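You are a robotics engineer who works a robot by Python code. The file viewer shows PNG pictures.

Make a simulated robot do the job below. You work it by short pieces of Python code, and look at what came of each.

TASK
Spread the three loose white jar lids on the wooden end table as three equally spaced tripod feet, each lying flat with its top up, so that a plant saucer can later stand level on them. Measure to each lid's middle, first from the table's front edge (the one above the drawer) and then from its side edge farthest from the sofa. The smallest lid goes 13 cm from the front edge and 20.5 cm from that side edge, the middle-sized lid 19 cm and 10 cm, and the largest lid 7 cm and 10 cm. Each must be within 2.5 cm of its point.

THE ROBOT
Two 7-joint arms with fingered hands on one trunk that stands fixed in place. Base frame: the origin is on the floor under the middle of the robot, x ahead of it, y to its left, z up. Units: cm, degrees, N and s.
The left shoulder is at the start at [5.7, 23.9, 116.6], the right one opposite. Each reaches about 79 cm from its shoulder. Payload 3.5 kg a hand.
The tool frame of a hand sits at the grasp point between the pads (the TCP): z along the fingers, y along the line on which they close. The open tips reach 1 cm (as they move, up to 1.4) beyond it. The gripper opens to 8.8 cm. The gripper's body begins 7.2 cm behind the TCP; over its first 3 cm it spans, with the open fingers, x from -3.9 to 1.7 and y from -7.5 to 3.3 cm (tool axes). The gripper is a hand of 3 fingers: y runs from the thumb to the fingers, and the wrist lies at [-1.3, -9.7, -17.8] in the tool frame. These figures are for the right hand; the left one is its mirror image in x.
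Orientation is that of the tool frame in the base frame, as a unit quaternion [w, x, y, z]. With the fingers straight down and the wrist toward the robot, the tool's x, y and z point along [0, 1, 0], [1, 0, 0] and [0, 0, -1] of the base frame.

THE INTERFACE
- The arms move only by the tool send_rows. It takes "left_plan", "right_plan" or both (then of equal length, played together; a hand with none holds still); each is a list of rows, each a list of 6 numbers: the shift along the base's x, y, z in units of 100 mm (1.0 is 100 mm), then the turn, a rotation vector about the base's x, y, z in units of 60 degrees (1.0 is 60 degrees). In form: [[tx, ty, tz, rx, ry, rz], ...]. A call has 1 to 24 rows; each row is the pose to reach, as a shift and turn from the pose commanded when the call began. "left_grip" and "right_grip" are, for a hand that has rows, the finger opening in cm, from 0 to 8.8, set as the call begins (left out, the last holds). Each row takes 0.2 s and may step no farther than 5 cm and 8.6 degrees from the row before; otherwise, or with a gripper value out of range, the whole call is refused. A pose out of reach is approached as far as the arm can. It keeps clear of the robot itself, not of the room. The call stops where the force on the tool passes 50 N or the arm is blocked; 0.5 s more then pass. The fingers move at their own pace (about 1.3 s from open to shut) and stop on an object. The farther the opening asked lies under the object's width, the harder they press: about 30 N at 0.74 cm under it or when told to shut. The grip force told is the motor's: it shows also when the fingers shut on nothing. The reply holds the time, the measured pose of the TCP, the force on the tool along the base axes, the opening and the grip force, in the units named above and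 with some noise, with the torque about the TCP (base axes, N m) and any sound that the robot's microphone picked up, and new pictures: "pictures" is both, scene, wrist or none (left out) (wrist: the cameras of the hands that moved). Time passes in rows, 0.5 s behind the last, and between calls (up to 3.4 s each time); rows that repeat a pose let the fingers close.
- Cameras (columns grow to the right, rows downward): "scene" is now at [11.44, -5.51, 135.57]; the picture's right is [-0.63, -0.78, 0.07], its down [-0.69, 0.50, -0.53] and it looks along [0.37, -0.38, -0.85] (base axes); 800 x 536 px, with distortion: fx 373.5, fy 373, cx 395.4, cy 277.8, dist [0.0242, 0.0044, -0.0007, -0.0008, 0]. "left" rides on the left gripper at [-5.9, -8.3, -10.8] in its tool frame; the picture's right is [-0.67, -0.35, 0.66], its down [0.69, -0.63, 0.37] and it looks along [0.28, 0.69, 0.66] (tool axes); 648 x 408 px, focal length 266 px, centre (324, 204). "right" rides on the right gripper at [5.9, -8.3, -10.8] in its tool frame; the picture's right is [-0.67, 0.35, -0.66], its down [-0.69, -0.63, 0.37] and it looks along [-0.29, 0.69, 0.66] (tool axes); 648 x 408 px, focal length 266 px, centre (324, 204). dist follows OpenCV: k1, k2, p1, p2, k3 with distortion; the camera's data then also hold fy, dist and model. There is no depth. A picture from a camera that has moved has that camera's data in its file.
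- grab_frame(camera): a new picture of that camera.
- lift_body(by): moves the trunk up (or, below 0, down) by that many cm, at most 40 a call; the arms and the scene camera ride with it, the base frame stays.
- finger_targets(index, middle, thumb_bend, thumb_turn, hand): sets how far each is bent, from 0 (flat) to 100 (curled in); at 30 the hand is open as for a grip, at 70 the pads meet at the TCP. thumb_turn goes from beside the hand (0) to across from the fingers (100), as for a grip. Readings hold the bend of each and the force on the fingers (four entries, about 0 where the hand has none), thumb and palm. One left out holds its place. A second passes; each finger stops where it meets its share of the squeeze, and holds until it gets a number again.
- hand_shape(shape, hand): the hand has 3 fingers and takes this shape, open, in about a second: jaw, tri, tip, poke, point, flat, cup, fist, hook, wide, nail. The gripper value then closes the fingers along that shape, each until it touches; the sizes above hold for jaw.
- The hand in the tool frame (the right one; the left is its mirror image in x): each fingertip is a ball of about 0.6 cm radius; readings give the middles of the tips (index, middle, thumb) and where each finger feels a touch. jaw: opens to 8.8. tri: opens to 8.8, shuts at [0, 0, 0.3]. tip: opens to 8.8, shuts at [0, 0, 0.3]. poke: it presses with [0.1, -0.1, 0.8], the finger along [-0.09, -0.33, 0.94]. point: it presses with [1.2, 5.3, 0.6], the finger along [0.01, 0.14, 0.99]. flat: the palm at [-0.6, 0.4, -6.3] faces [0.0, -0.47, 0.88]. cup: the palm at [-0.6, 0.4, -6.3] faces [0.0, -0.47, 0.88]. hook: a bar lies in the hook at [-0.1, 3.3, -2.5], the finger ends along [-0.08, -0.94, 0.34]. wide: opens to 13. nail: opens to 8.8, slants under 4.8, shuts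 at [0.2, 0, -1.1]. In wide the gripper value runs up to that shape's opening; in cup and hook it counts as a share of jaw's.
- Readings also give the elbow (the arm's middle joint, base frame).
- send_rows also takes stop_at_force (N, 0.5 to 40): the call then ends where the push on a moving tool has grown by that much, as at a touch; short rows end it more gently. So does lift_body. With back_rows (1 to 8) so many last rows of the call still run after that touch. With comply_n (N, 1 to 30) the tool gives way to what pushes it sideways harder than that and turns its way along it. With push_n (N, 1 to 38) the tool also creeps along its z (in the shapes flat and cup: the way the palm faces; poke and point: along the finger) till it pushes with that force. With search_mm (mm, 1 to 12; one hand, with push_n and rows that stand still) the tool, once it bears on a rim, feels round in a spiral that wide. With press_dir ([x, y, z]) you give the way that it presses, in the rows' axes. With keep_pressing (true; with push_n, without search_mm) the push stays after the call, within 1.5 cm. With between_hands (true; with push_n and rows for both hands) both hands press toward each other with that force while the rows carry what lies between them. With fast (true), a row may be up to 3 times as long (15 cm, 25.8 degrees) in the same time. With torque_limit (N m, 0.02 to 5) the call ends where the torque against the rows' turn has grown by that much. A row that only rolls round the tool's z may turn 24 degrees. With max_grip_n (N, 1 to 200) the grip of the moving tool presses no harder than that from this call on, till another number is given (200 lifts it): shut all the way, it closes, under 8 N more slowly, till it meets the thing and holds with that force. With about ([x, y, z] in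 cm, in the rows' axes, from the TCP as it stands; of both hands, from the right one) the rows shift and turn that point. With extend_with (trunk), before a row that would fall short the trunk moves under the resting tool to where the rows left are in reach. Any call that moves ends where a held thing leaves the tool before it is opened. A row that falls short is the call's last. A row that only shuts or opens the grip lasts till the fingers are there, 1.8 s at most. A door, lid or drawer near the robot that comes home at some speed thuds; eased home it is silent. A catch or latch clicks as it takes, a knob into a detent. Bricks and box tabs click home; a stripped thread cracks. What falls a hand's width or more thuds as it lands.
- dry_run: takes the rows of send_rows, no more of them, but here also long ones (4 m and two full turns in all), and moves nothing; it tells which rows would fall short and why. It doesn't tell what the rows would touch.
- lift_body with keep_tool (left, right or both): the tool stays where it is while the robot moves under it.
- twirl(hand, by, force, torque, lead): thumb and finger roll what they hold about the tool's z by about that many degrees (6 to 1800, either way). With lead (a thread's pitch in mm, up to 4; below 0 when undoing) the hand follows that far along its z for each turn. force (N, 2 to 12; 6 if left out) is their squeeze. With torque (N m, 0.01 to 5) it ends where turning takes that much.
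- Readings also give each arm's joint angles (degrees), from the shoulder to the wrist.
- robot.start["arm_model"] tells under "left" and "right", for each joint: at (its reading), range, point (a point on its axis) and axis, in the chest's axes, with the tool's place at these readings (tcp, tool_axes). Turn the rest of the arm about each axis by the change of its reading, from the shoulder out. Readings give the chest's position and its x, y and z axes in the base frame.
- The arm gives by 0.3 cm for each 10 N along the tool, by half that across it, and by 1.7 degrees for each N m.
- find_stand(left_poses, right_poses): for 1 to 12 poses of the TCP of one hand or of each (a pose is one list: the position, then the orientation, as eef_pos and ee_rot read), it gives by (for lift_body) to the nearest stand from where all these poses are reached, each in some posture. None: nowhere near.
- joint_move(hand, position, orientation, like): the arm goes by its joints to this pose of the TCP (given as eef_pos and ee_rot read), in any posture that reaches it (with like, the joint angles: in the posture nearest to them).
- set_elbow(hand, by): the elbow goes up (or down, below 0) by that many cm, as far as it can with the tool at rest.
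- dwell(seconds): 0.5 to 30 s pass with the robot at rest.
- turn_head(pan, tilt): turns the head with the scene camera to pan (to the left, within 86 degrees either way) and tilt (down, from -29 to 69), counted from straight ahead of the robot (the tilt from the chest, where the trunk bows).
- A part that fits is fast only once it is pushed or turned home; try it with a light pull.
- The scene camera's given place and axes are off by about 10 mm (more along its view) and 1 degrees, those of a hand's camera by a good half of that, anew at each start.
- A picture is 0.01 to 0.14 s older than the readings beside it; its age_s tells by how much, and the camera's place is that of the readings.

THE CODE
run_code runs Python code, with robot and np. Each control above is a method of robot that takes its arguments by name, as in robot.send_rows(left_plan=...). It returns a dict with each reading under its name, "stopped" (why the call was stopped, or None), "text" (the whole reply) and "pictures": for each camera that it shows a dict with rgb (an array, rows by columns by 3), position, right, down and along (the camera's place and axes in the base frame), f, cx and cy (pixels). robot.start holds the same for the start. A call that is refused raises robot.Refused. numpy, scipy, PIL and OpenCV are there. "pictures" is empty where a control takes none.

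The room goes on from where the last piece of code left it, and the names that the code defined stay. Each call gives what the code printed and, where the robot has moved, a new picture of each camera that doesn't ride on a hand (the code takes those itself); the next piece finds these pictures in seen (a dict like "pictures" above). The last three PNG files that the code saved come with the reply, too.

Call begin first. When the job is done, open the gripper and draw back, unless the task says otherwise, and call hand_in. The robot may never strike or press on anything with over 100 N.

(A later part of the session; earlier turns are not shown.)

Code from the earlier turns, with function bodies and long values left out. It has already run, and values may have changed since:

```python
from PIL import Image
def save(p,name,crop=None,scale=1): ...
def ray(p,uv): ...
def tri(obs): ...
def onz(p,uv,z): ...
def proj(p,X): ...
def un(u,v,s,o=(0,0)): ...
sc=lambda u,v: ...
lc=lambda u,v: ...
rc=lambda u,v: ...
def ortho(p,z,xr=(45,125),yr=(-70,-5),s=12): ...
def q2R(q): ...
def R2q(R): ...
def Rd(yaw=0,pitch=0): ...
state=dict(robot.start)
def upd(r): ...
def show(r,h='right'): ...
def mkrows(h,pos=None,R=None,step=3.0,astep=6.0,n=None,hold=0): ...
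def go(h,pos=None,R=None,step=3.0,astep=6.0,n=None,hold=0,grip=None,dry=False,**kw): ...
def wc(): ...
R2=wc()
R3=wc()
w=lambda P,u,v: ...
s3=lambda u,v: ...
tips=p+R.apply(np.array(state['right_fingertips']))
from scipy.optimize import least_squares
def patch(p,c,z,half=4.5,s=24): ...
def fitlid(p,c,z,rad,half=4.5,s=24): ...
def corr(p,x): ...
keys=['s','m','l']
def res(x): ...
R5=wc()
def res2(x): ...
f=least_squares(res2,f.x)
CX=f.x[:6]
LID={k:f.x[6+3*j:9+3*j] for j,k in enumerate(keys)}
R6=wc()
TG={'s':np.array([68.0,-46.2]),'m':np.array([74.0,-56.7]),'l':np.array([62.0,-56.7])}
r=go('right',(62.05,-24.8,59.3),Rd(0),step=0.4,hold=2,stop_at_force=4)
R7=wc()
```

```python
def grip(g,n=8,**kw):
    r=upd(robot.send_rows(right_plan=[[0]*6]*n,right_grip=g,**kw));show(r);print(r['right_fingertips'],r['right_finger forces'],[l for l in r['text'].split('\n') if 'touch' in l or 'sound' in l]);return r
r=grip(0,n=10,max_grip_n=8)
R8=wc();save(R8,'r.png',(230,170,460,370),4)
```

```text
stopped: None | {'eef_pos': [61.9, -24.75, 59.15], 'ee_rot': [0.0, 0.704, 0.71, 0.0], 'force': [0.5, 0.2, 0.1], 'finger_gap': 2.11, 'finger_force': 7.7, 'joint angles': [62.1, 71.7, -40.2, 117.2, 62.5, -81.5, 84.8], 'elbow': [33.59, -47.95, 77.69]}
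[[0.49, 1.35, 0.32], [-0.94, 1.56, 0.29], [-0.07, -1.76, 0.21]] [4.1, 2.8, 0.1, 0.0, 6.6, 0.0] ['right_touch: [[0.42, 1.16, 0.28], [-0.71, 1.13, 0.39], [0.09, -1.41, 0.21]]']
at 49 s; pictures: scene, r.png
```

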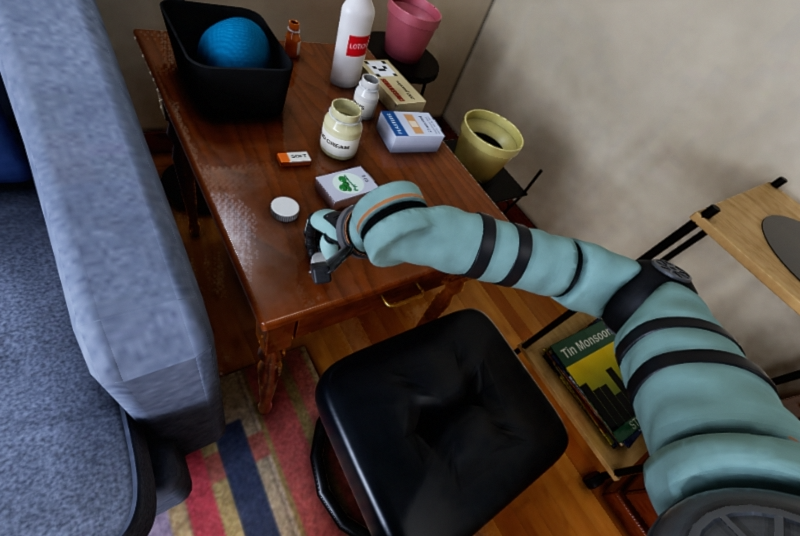

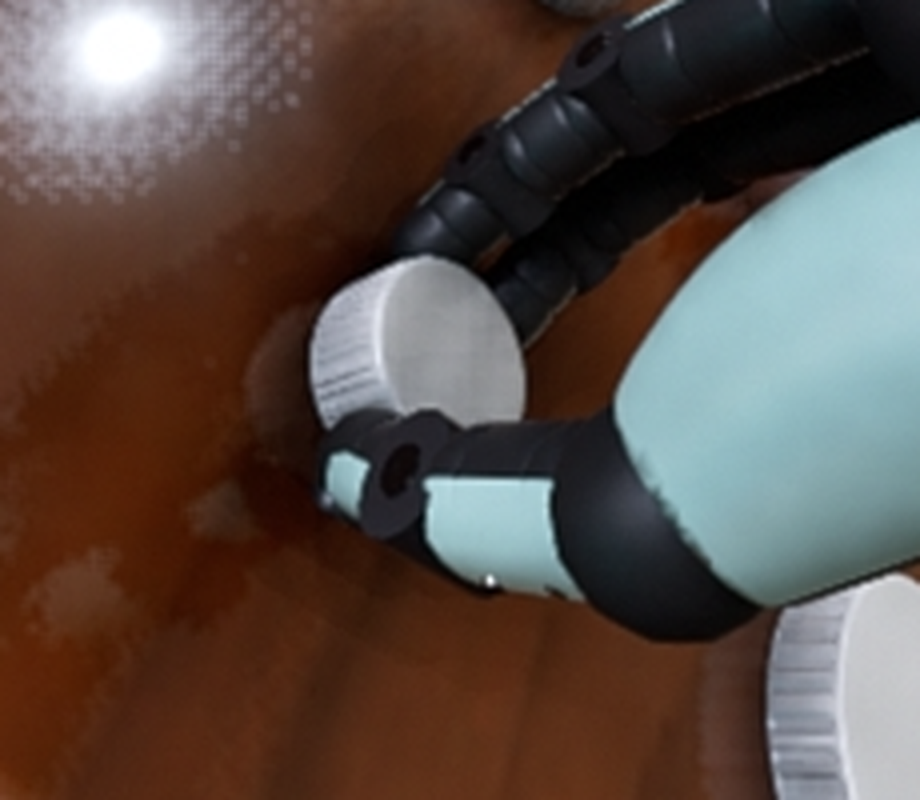

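```python
def cmpheld(A,name='r.png'):
    B=wc();c=(230,170,460,370)
    a=np.asarray(A['rgb'])[c[1]:c[3],c[0]:c[2]];b=np.asarray(B['rgb'])[c[1]:c[3],c[0]:c[2]]
    Image.fromarray(np.hstack([a,b]).astype(np.uint8)).resize((1380,600),Image.LANCZOS).save(name);return B
zg=state['right_eef_pos'][2]
r=go('right',(61.9,-24.75,65),Rd(0),step=0.8,hold=1)
print(r['right_finger forces'])
if r['stopped'] is None and r['right_finger_gap']>1.5:
    r=go('right',(TG['s'][0],TG['s'][1],65),Rd(0),step=2,hold=1)
    r=go('right',(TG['s'][0]+0.1,TG['s'][1]+0.05,60.5),Rd(0),step=1,hold=2)
B=cmpheld(R8);print(r['right_finger forces'])
```

```text
stopped: None | {'eef_pos': [61.91, -24.88, 65.11], 'ee_rot': [0.001, 0.708, 0.706, 0.001], 'force': [1.1, 1.3, 0.2], 'finger_gap': 2.1, 'finger_force': 8.1, 'joint angles': [68.0, 75.9, -37.5, 120.5, 73.5, -88.4, 87.1], 'elbow': [34.05, -48.45, 81.16]}
[4.1, 2.8, 0.0, 0.1, 6.6, 0.1]
stopped: None | {'eef_pos': [67.91, -46.34, 64.77], 'ee_rot': [-0.001, 0.707, 0.708, -0.003], 'force': [-0.3, -0.3, -0.3], 'finger_gap': 2.05, 'finger_force': 8.0, 'joint angles': [57.0, 86.5, -27.9, 86.0, 91.2, -59.3, 34.0], 'elbow': [29.48, -51.48, 84.3]}
stopped: None | {'eef_pos': [68.16, -46.1, 60.68], 'ee_rot': [-0.003, 0.707, 0.707, 0.001], 'force': [-0.2, 1.4, -0.3], 'finger_gap': 2.05, 'finger_force': 7.9, 'joint angles': [55.1, 82.2, -29.0, 83.6, 86.5, -54.8, 32.5], 'elbow': [29.83, -50.92, 82.1]}
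[4.3, 3.2, 0.0, 0.1, 6.7, 0.0]
at 56 s; pictures: scene, r.png
```

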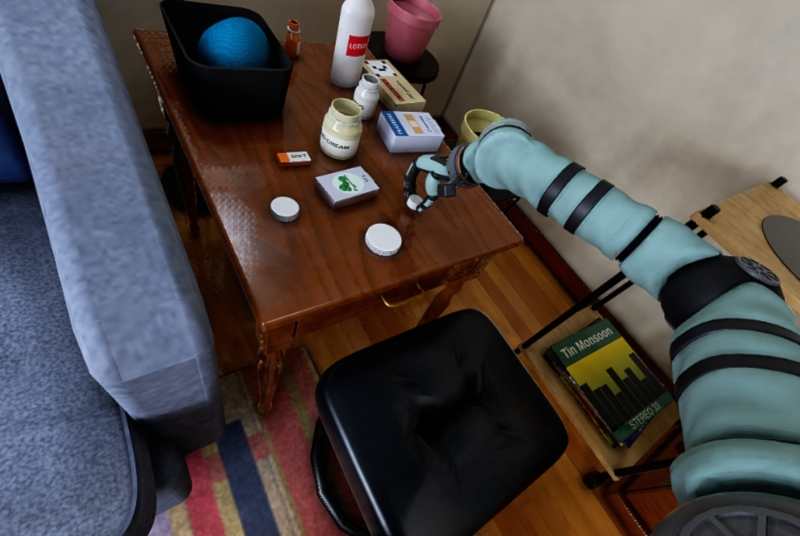

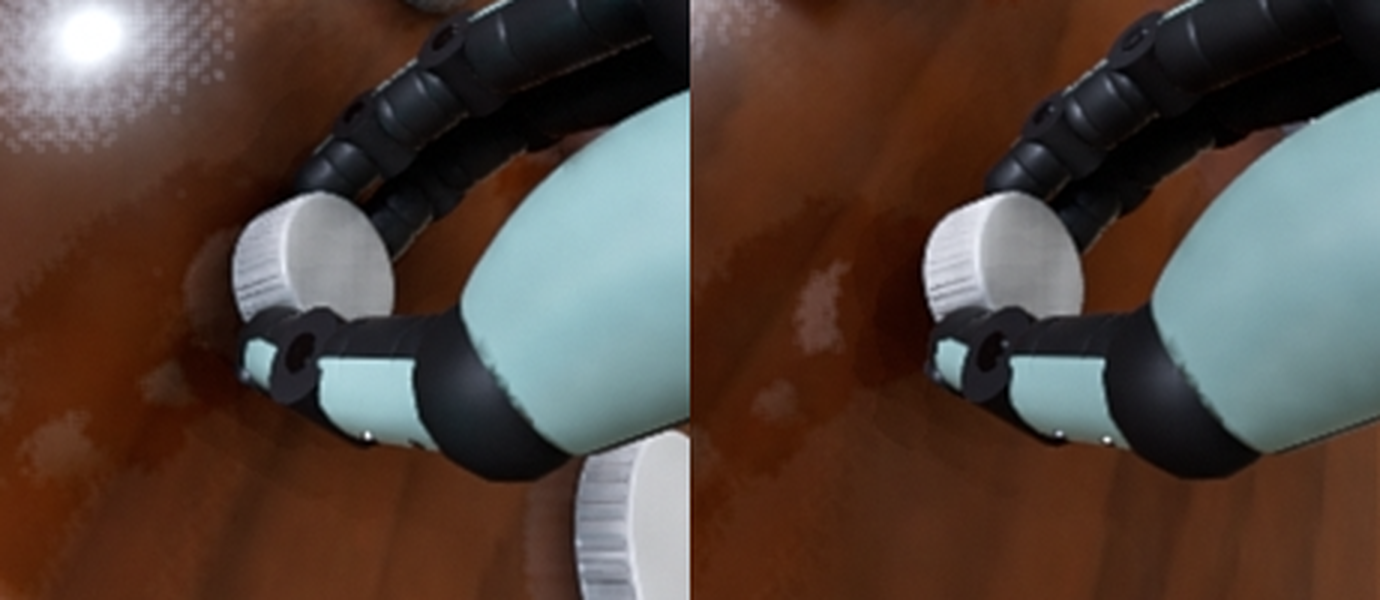

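```python
r=go('right',(TG['s'][0]+0.1,TG['s'][1]+0.05,59.15),Rd(0),step=0.15,hold=2,stop_at_force=3)
print(r['right_finger forces'],r['right_fingertips'])
B=cmpheld(R8)
```

```text
stopped: None | {'eef_pos': [68.04, -45.99, 59.18], 'ee_rot': [0.0, 0.707, 0.708, 0.002], 'force': [0.4, 0.2, 0.6], 'finger_gap': 2.12, 'finger_force': 7.5, 'joint angles': [53.9, 81.0, -29.3, 83.3, 84.0, -52.7, 32.5], 'elbow': [29.88, -51.33, 81.25]}
[3.9, 3.6, 0.0, 0.1, 6.5, 0.1] [[0.49, 1.35, 0.32], [-0.92, 1.59, 0.3], [0.15, -1.72, 0.22]]
at 60 s; pictures: scene, r.png
```

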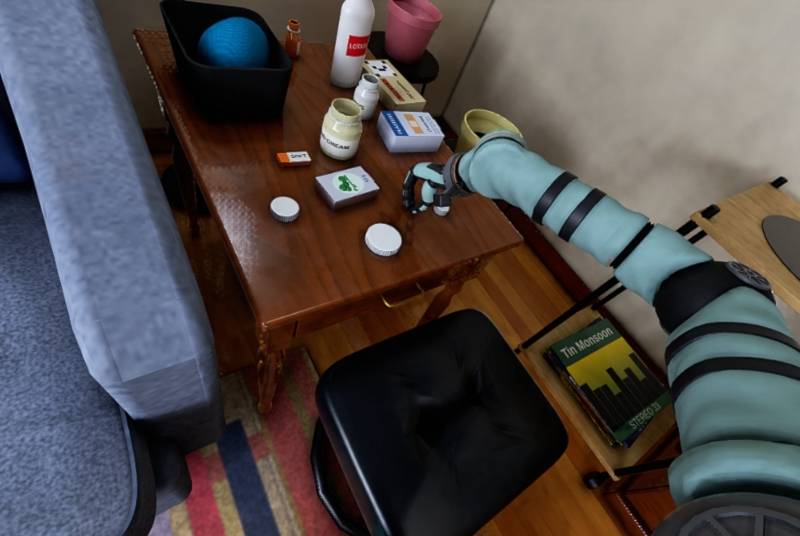

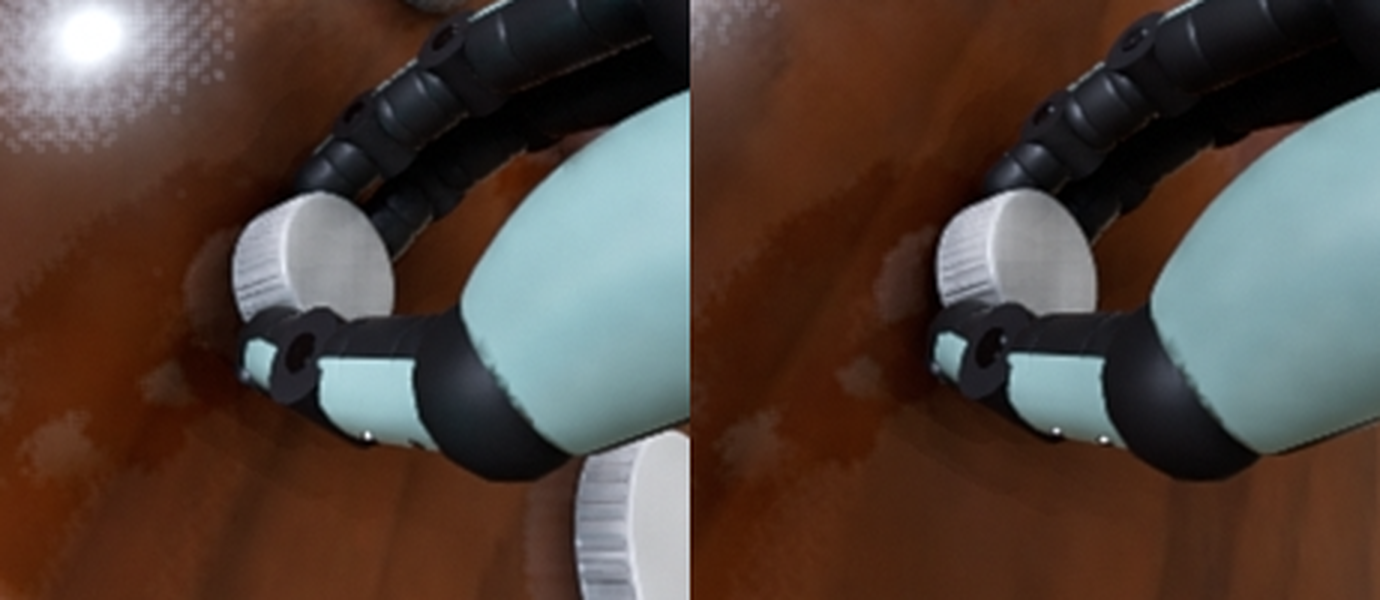

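```python
Sa=seen['scene']
Sb=robot.grab_frame(camera='scene')['pictures']['scene']
save(Sa,'s1.png',(370,140,490,260),8)
save(Sb,'s2.png',(370,140,490,260),8)
save(wc(),'r.png',scale=2)
print(proj(Sb,[68,-46.1,59.5]),onz(Sb,(441,211),59.5))
```

```text
[[411.81251794 207.66114772]] [ 65.79767239 -51.49405338  59.5       ]
at 60 s; pictures: s1.png, s2.png, r.png
```

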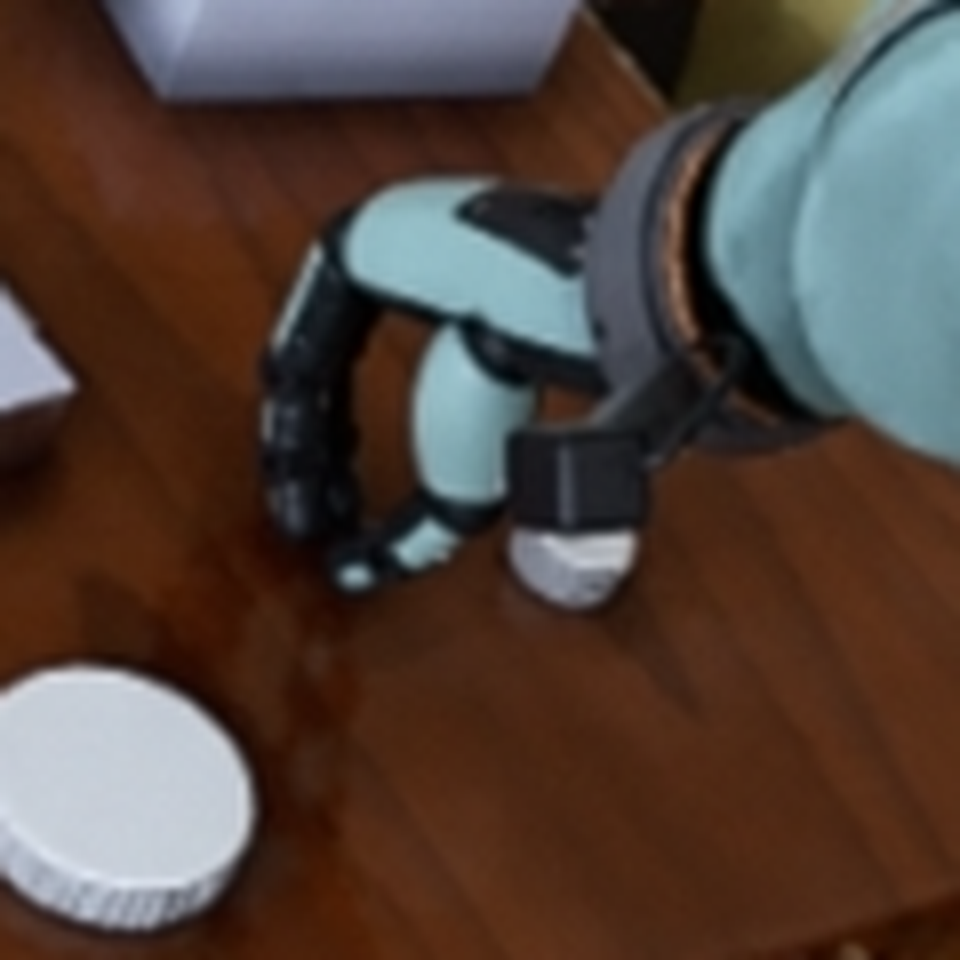

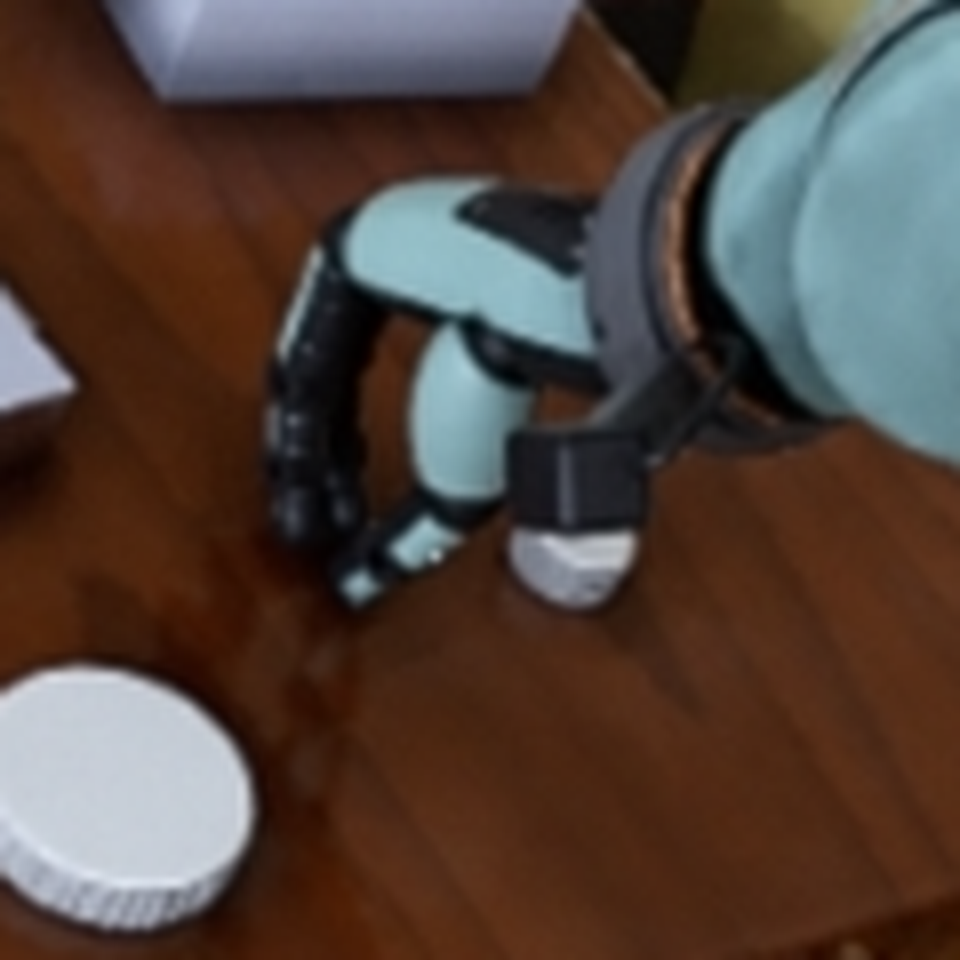

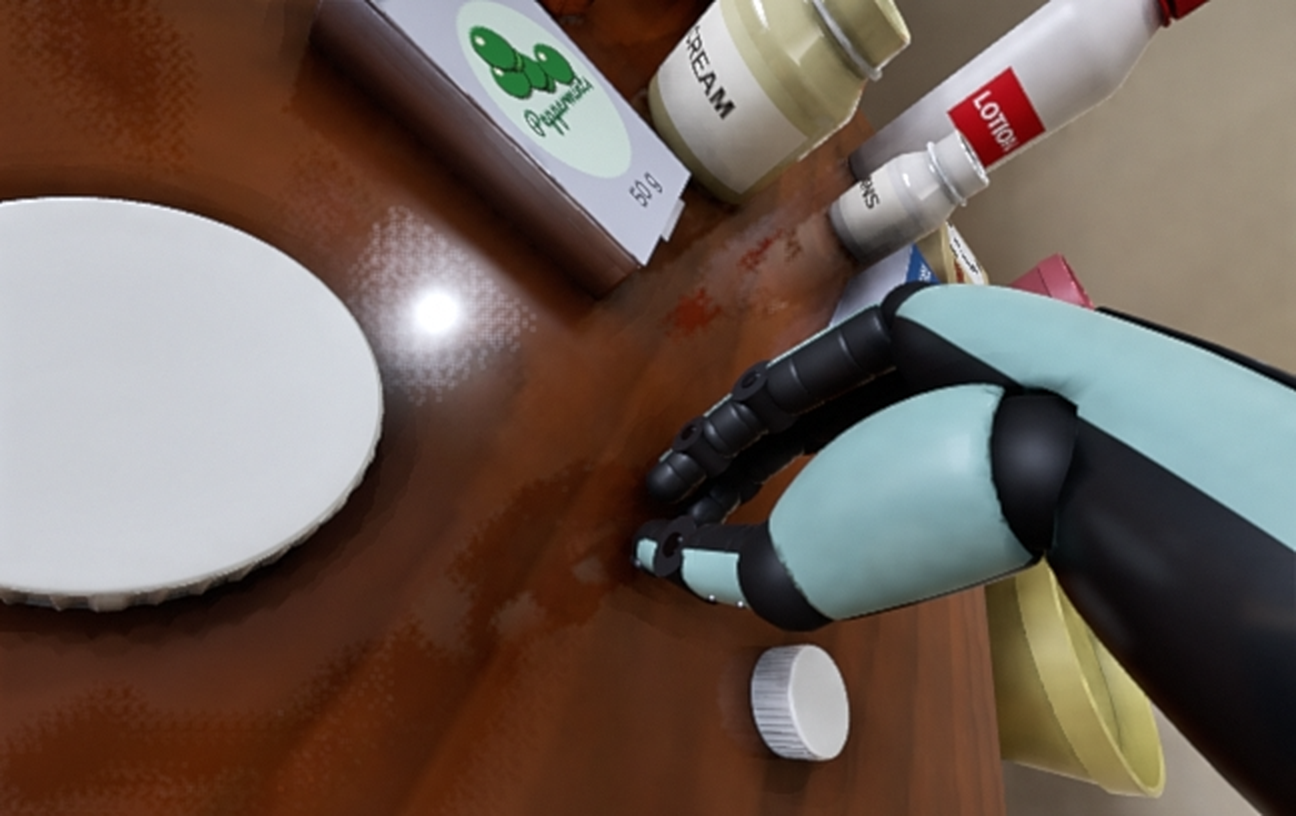

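```python
Rx=wc()
X,rr,im=fitlid(corr(Rx,CX),onz(corr(Rx,CX),un(819,701,2),59.5),59.5,1.35);print(X,rr)
r=go('right',(68,-46.1,64),Rd(0),step=1.2,hold=1)
r=go('right',(X[0],X[1],64),Rd(0),step=2,hold=4,grip=5.5)
r=go('right',(X[0],X[1],61.5),Rd(0),step=1,hold=3)
R9=wc();save(R9,'r.png',scale=2)
X2,rr,im=fitlid(corr(R9,CX),X,59.5,1.35);print(X2,rr,state['right_fingertips'])
Image.fromarray(im).resize((648,648)).save('m.png')
```

```text
[ 66.89318915 -52.58366556  59.5       ] 1.3492687839808115
stopped: stopped in row 1 (right hand): the held thing left the tool; the commanded pose is now the measured one | {'eef_pos': [68.05, -45.99, 59.2], 'ee_rot': [0.0, 0.707, 0.708, 0.002], 'force': [-0.5, -0.9, -0.7], 'finger_gap': 0.0, 'finger_force': 7.3, 'joint angles': [53.9, 81.0, -29.3, 83.3, 84.0, -52.8, 32.4], 'elbow': [29.73, -50.81, 81.22]}
stopped: None | {'eef_pos': [66.9, -52.73, 63.89], 'ee_rot': [0.0, 0.707, 0.708, 0.002], 'force': [0.6, 0.5, 0.4], 'finger_gap': 5.43, 'finger_force': 0.0, 'joint angles': [51.4, 87.5, -23.9, 76.1, 100.5, -54.7, 17.0], 'elbow': [28.27, -51.89, 84.33]}
stopped: None | {'eef_pos': [66.89, -52.54, 61.56], 'ee_rot': [-0.001, 0.707, 0.707, -0.003], 'force': [0.8, 0.0, -0.4], 'finger_gap': 5.43, 'finger_force': 0.0, 'joint angles': [50.7, 85.2, -24.8, 75.4, 97.7, -52.8, 16.7], 'elbow': [28.62, -52.06, 82.89]}
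[ 66.78147071 -52.17870444  59.5       ] 1.252657050984556 [[0.52, 3.3, 0.37], [-0.88, 3.37, 0.31], [-0.05, -3.34, 0.13]]
at 64 s; pictures: scene, r.png, m.png
```

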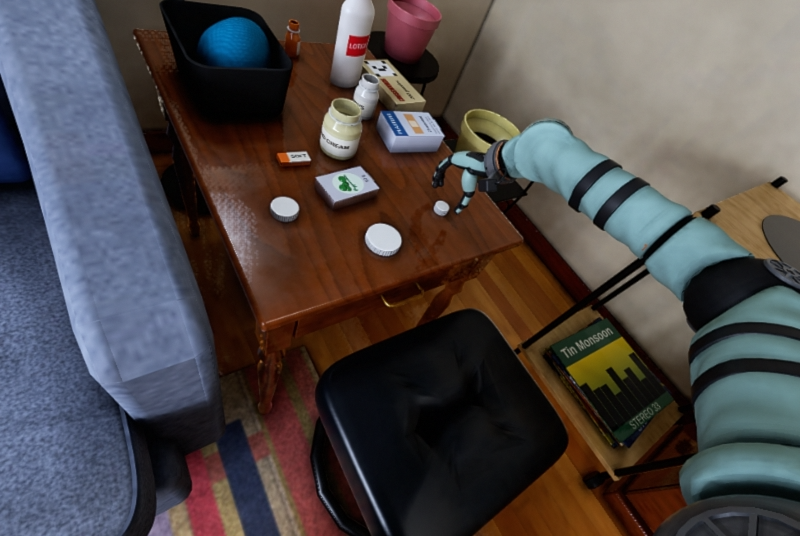

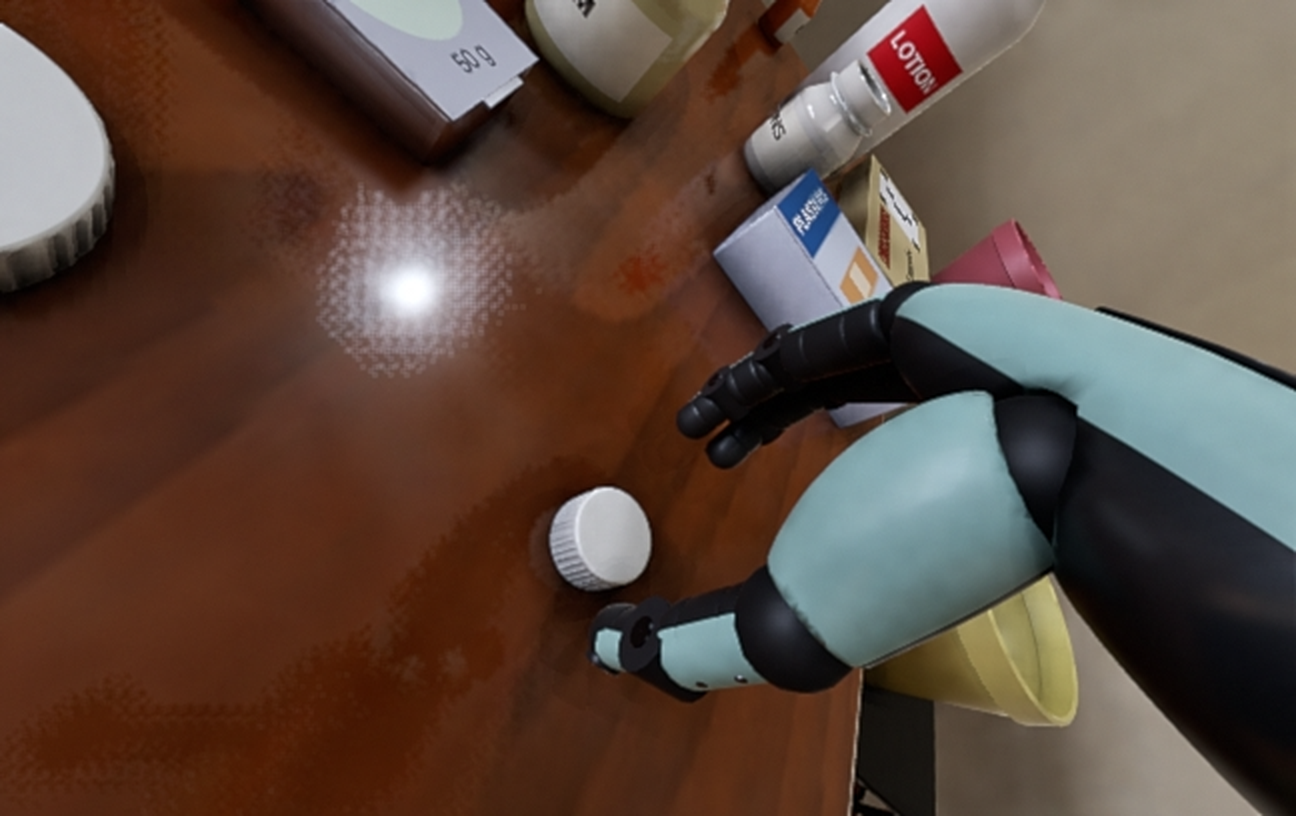

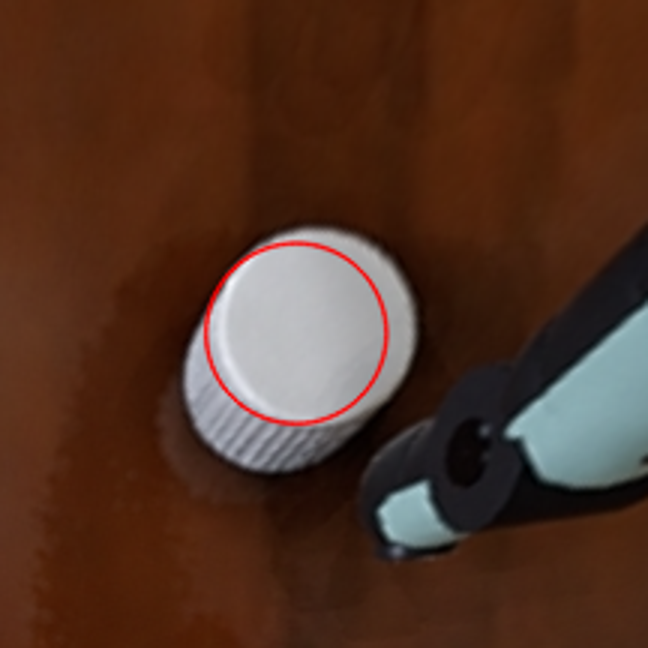

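```python
r=go('right',(66.95,-52.6,59.25),Rd(0),step=0.4,hold=2,stop_at_force=4)
Ra=wc()
r=grip(1.5,n=10,max_grip_n=4)
R8b=cmpheld(Ra)
```

```text
stopped: None | {'eef_pos': [66.88, -52.68, 59.19], 'ee_rot': [-0.001, 0.707, 0.707, -0.003], 'force': [0.9, -0.1, -0.4], 'finger_gap': 5.43, 'finger_force': 0.1, 'joint angles': [49.9, 82.8, -25.4, 74.0, 95.5, -50.4, 15.5], 'elbow': [28.77, -51.52, 81.5]}
stopped: None | {'eef_pos': [66.89, -52.67, 59.19], 'ee_rot': [-0.001, 0.707, 0.707, -0.003], 'force': [-0.5, -0.9, -0.2], 'finger_gap': 1.85, 'finger_force': 3.9, 'joint angles': [49.9, 82.8, -25.4, 74.0, 95.5, -50.4, 15.5], 'elbow': [28.77, -51.52, 81.5]}
[[0.62, 1.63, 0.48], [-0.9, 1.33, 0.24], [0.0, -1.85, 0.31]] [3.4, 0.5, 0.1, 0.1, 3.9, 0.0] ['right_touch: [[0.47, 1.22, 0.43], [-0.59, 0.94, 0.16], [0.13, -1.39, 0.24]]']
at 69 s; pictures: scene, r.png
```

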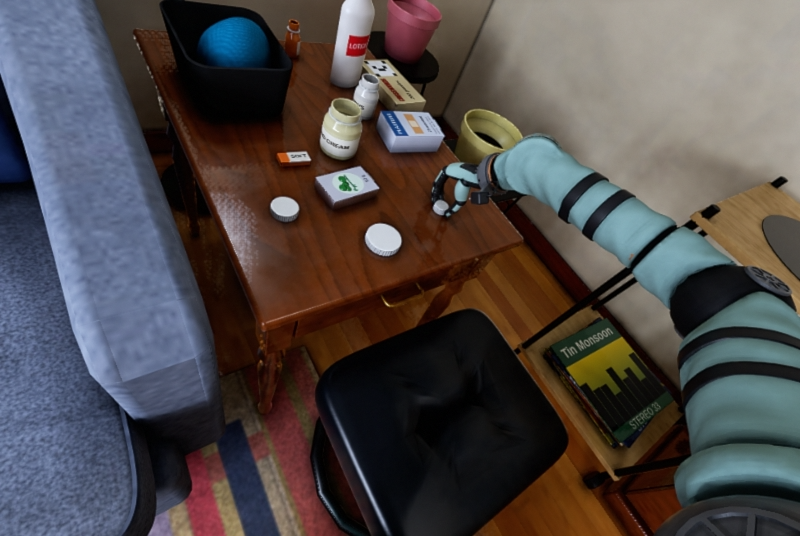

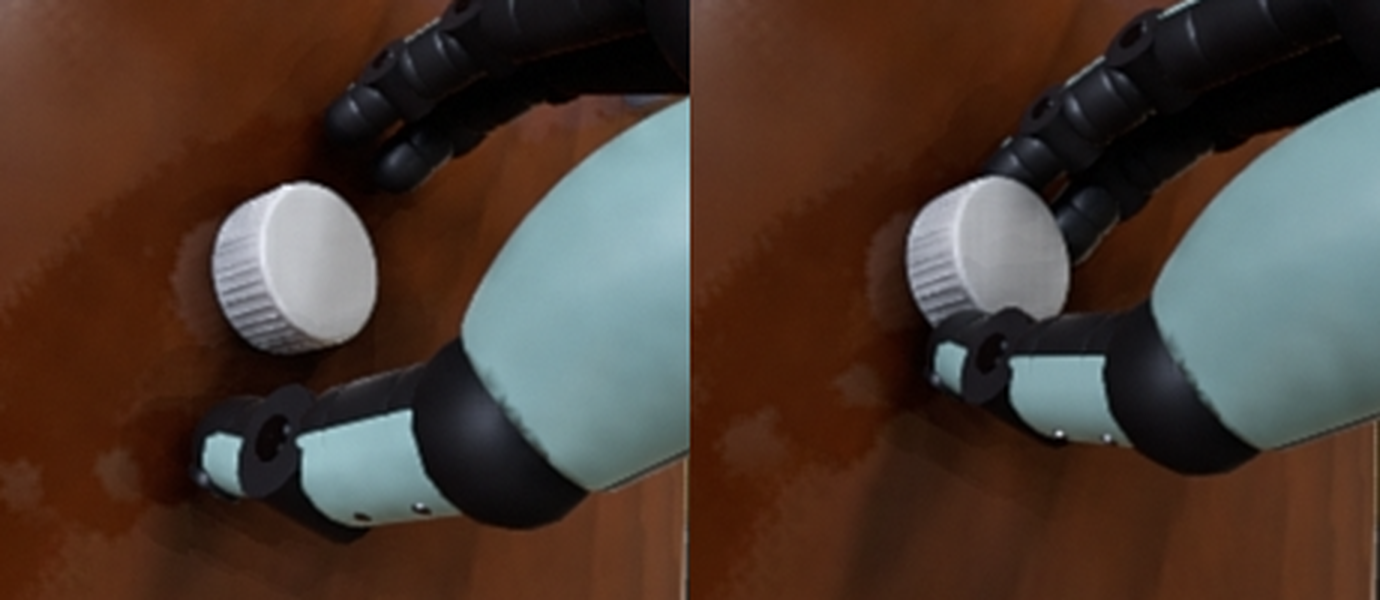

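```python
def path(wps,step=1.0,hold=1,**kw):
    p0=np.array(state['right_eef_pos'],float);rows=[];prev=p0
    for wp in wps:
        st=step
        if len(wp)==4: st=wp[3]
        q=np.array(wp[:3],float);n=int(max(1,np.ceil(np.linalg.norm(q-prev)/st)))
        for i in range(n): rows.append(list(np.r_[(prev+(q-prev)*(i+1)/n-p0)/10,0,0,0].astype(float)))
        prev=q
    rows+=[rows[-1]]*hold
    r=upd(robot.send_rows(right_plan=rows,**kw));show(r);print(r['right_fingertips'],r['right_finger forces']);return r
tx,ty=TG['s'][0]+0.1,TG['s'][1]-0.25
r=path([(66.89,-52.67,60.3,0.5),(tx,ty,60.3,1.0),(tx,ty,59.3,0.25)],hold=1)
B=cmpheld(R8b)
if r['stopped'] is None:
    r=grip(5.0,n=5)
    r=go('right',(tx,ty,66),Rd(0),step=1.0,hold=1)
    Rb=wc();save(Rb,'r2.png',scale=2)
    print(fitlid(corr(Rb,CX),TG['s'],59.5,1.35)[:2])
```

```text
stopped: None | {'eef_pos': [68.2, -46.21, 59.28], 'ee_rot': [-0.001, 0.707, 0.707, 0.001], 'force': [-0.3, 0.4, 0.1], 'finger_gap': 1.86, 'finger_force': 3.7, 'joint angles': [54.1, 80.8, -28.7, 82.6, 84.8, -53.5, 31.7], 'elbow': [29.62, -50.9, 81.37]}
[[0.55, 1.56, 0.28], [-0.9, 1.33, 0.24], [0.01, -1.93, 0.33]] [3.9, 0.4, 0.0, 0.0, 3.9, 0.1]
stopped: None | {'eef_pos': [68.18, -46.21, 59.29], 'ee_rot': [-0.001, 0.707, 0.707, 0.001], 'force': [0.0, 0.6, -0.6], 'finger_gap': 5.16, 'finger_force': 0.1, 'joint angles': [54.1, 80.8, -28.7, 82.7, 84.8, -53.5, 31.7], 'elbow': [29.62, -50.9, 81.37]}
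[[0.47, 3.1, 0.4], [-0.87, 3.13, 0.33], [-0.01, -3.17, 0.3]] [0.1, 0.0, 0.1, 0.1, 0.0, 0.0] []
stopped: None | {'eef_pos': [68.0, -46.51, 66.12], 'ee_rot': [-0.001, 0.707, 0.707, 0.002], 'force': [-0.7, 0.0, 0.1], 'finger_gap': 5.16, 'finger_force': 0.1, 'joint angles': [57.0, 87.1, -26.3, 85.8, 92.8, -60.3, 33.2], 'elbow': [29.43, -51.55, 84.59]}
(array([ 68.08761124, -45.86470665,  59.5       ]), np.float64(1.343288421489521))
at 76 s; pictures: scene, r.png, r2.png
```

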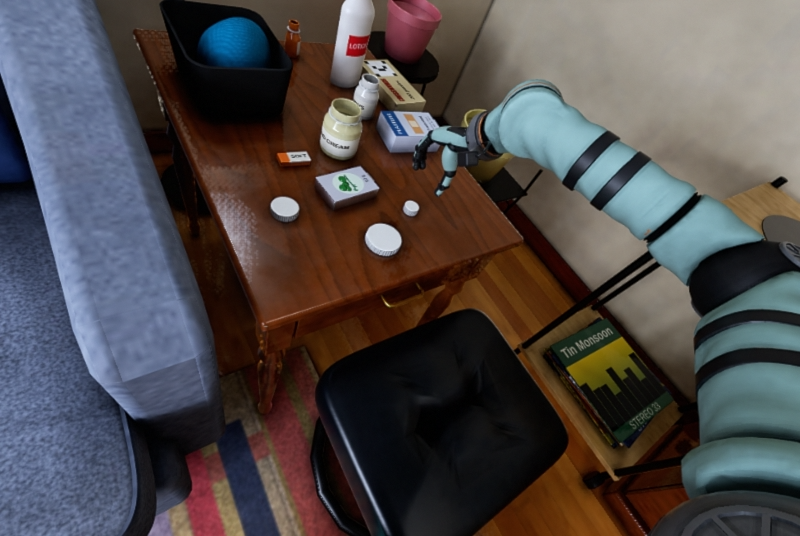

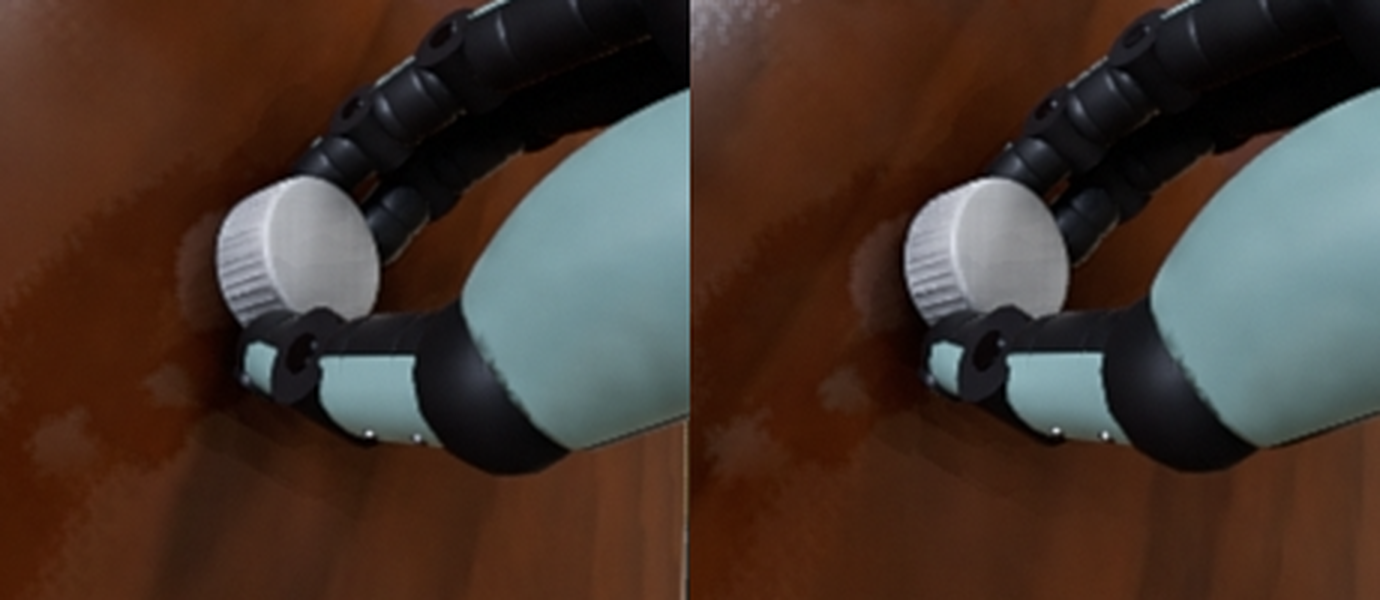

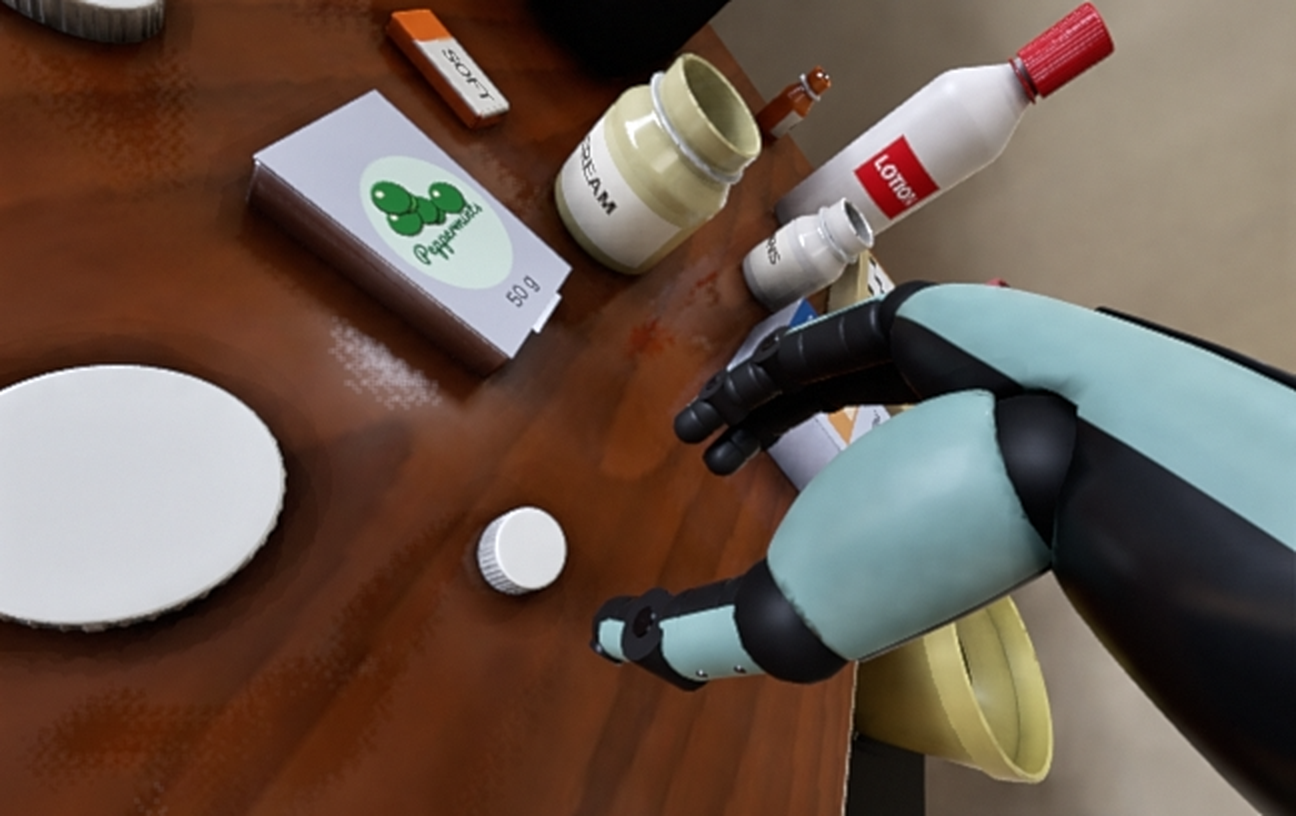

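```python
r=go('right',(70,-24,66),Rd(0),step=2.5,grip=7.0)
r=go('right',(73.0,-24.0,62),Rd(0),step=1.2,hold=3)
Rc=wc();save(Rc,'r.png',scale=2)
X,rr,im=fitlid(corr(Rc,CX),LID['m'],59.5,2.1);print(X,rr,state['right_fingertips'])
Image.fromarray(im).resize((648,648)).save('m.png')
```

```text
stopped: None | {'eef_pos': [70.09, -23.98, 65.71], 'ee_rot': [0.004, 0.706, 0.708, -0.002], 'force': [-0.6, 0.5, 0.5], 'finger_gap': 7.21, 'finger_force': 0.0, 'joint angles': [77.9, 64.9, -40.0, 101.0, 73.5, -88.1, 75.7], 'elbow': [39.18, -44.16, 79.37]}
stopped: None | {'eef_pos': [72.78, -24.14, 62.03], 'ee_rot': [0.001, 0.708, 0.706, -0.001], 'force': [0.3, -0.1, -0.1], 'finger_gap': 7.21, 'finger_force': 0.1, 'joint angles': [77.5, 59.7, -41.2, 91.5, 68.3, -81.7, 69.6], 'elbow': [39.75, -42.68, 77.4]}
[ 73.0782738  -23.96955843  59.5       ] 2.121510784019226 [[0.51, 4.06, 0.43], [-0.88, 4.15, 0.32], [-0.06, -4.14, 0.24]]
at 81 s; pictures: scene, r.png, m.png
```

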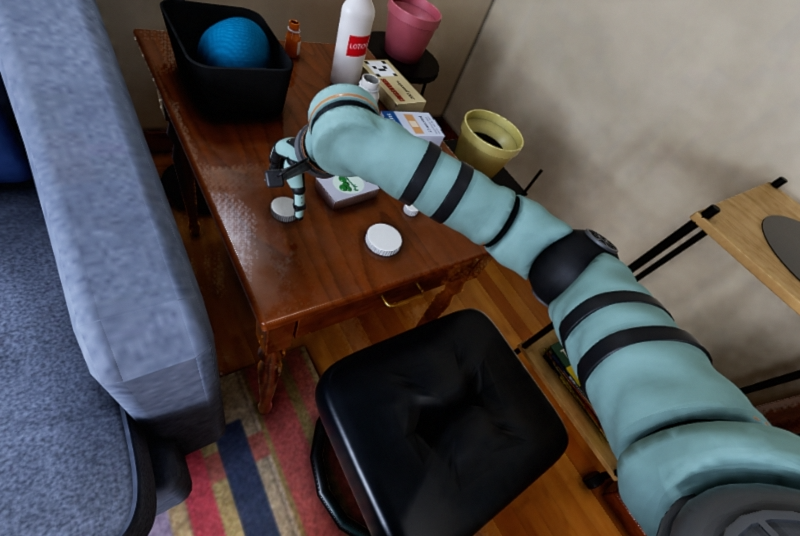

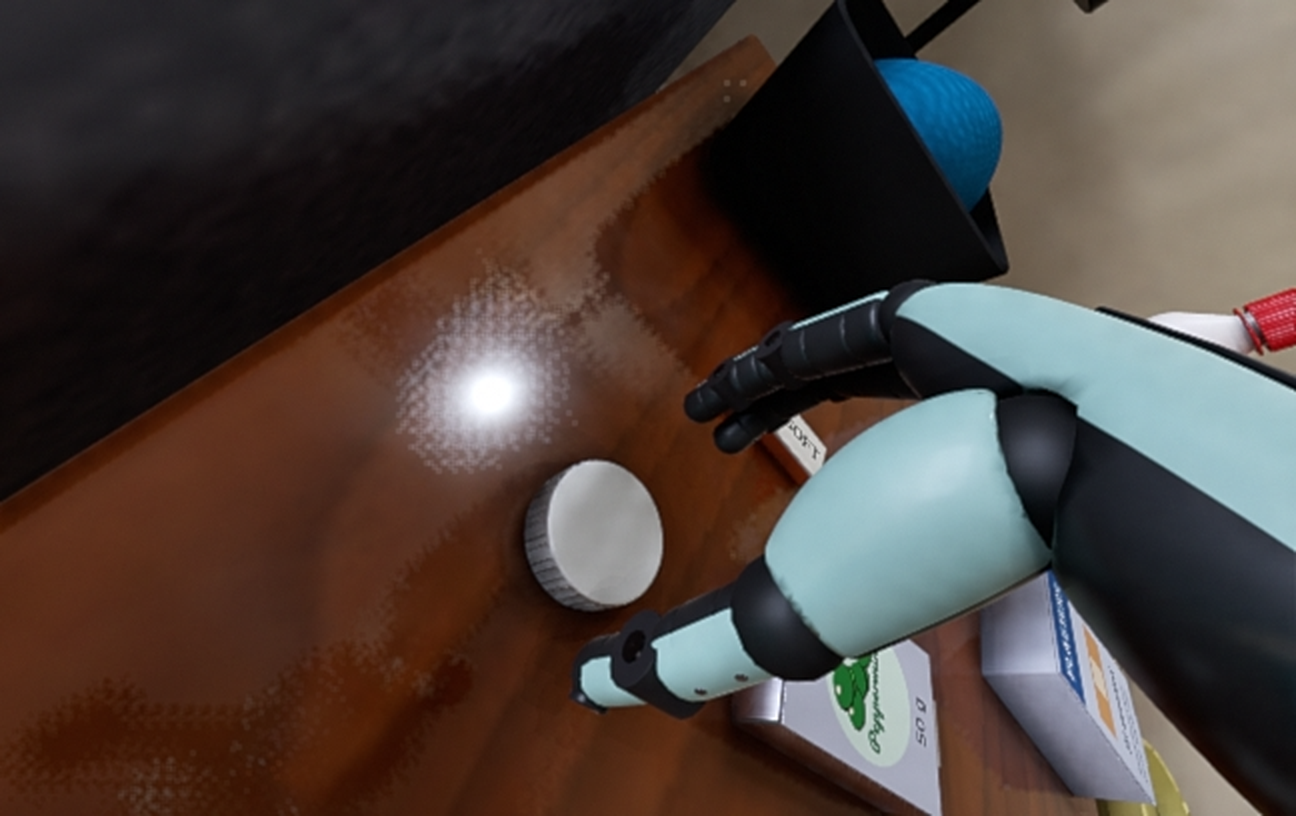

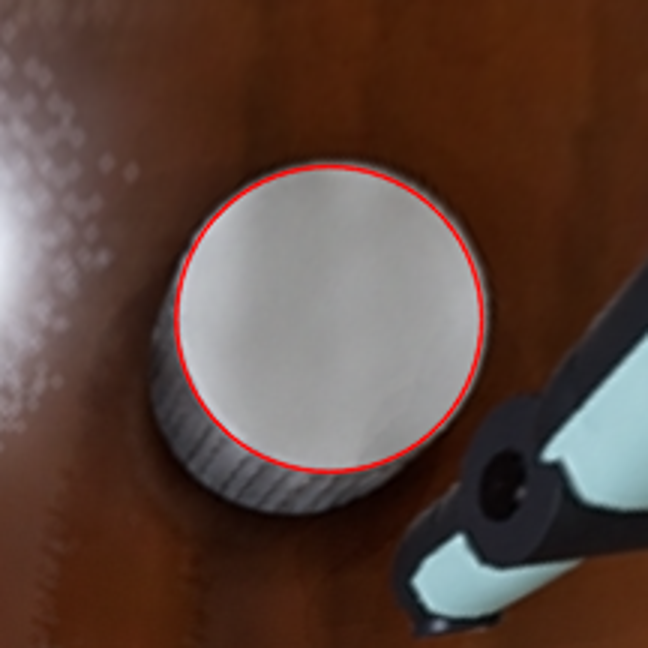

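```python
r=go('right',(73.15,-24.05,59.25),Rd(0),step=0.4,hold=2,stop_at_force=4)
p=np.array(state['right_eef_pos'])
if abs(p[1]+24.05)>0.13 or abs(p[2]-59.25)>0.13:
    r=go('right',(73.15,-24.05,59.25),Rd(0),step=0.4,hold=2,stop_at_force=4)
Ra=wc()
r=grip(3.0,n=10,max_grip_n=4)
R8c=cmpheld(Ra)
```

```text
stopped: None | {'eef_pos': [73.35, -24.04, 59.39], 'ee_rot': [0.001, 0.708, 0.706, -0.001], 'force': [-0.1, -0.9, 0.0], 'finger_gap': 7.21, 'finger_force': 0.0, 'joint angles': [76.0, 57.3, -42.1, 88.3, 64.6, -77.9, 67.8], 'elbow': [39.59, -41.64, 76.17]}
stopped: None | {'eef_pos': [73.22, -23.99, 59.19], 'ee_rot': [-0.002, 0.708, 0.706, 0.003], 'force': [0.0, 1.1, -0.8], 'finger_gap': 7.21, 'finger_force': 0.1, 'joint angles': [75.5, 57.5, -41.9, 88.8, 64.3, -77.3, 67.9], 'elbow': [39.51, -42.31, 76.15]}
stopped: None | {'eef_pos': [73.22, -23.98, 59.21], 'ee_rot': [-0.002, 0.708, 0.706, 0.003], 'force': [0.3, 0.4, 0.1], 'finger_gap': 3.61, 'finger_force': 4.1, 'joint angles': [75.5, 57.5, -41.9, 88.8, 64.3, -77.3, 67.9], 'elbow': [39.51, -42.31, 76.15]}
[[0.47, 2.21, 0.39], [-0.91, 2.16, 0.32], [-0.06, -2.74, 0.24]] [1.9, 1.4, 0.1, 0.1, 3.4, 0.0] ['right_touch: [[0.37, 1.78, 0.33], [-0.83, 1.73, 0.3], [-0.14, -2.46, 0.18]]']
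at 86 s; pictures: scene, r.png
```

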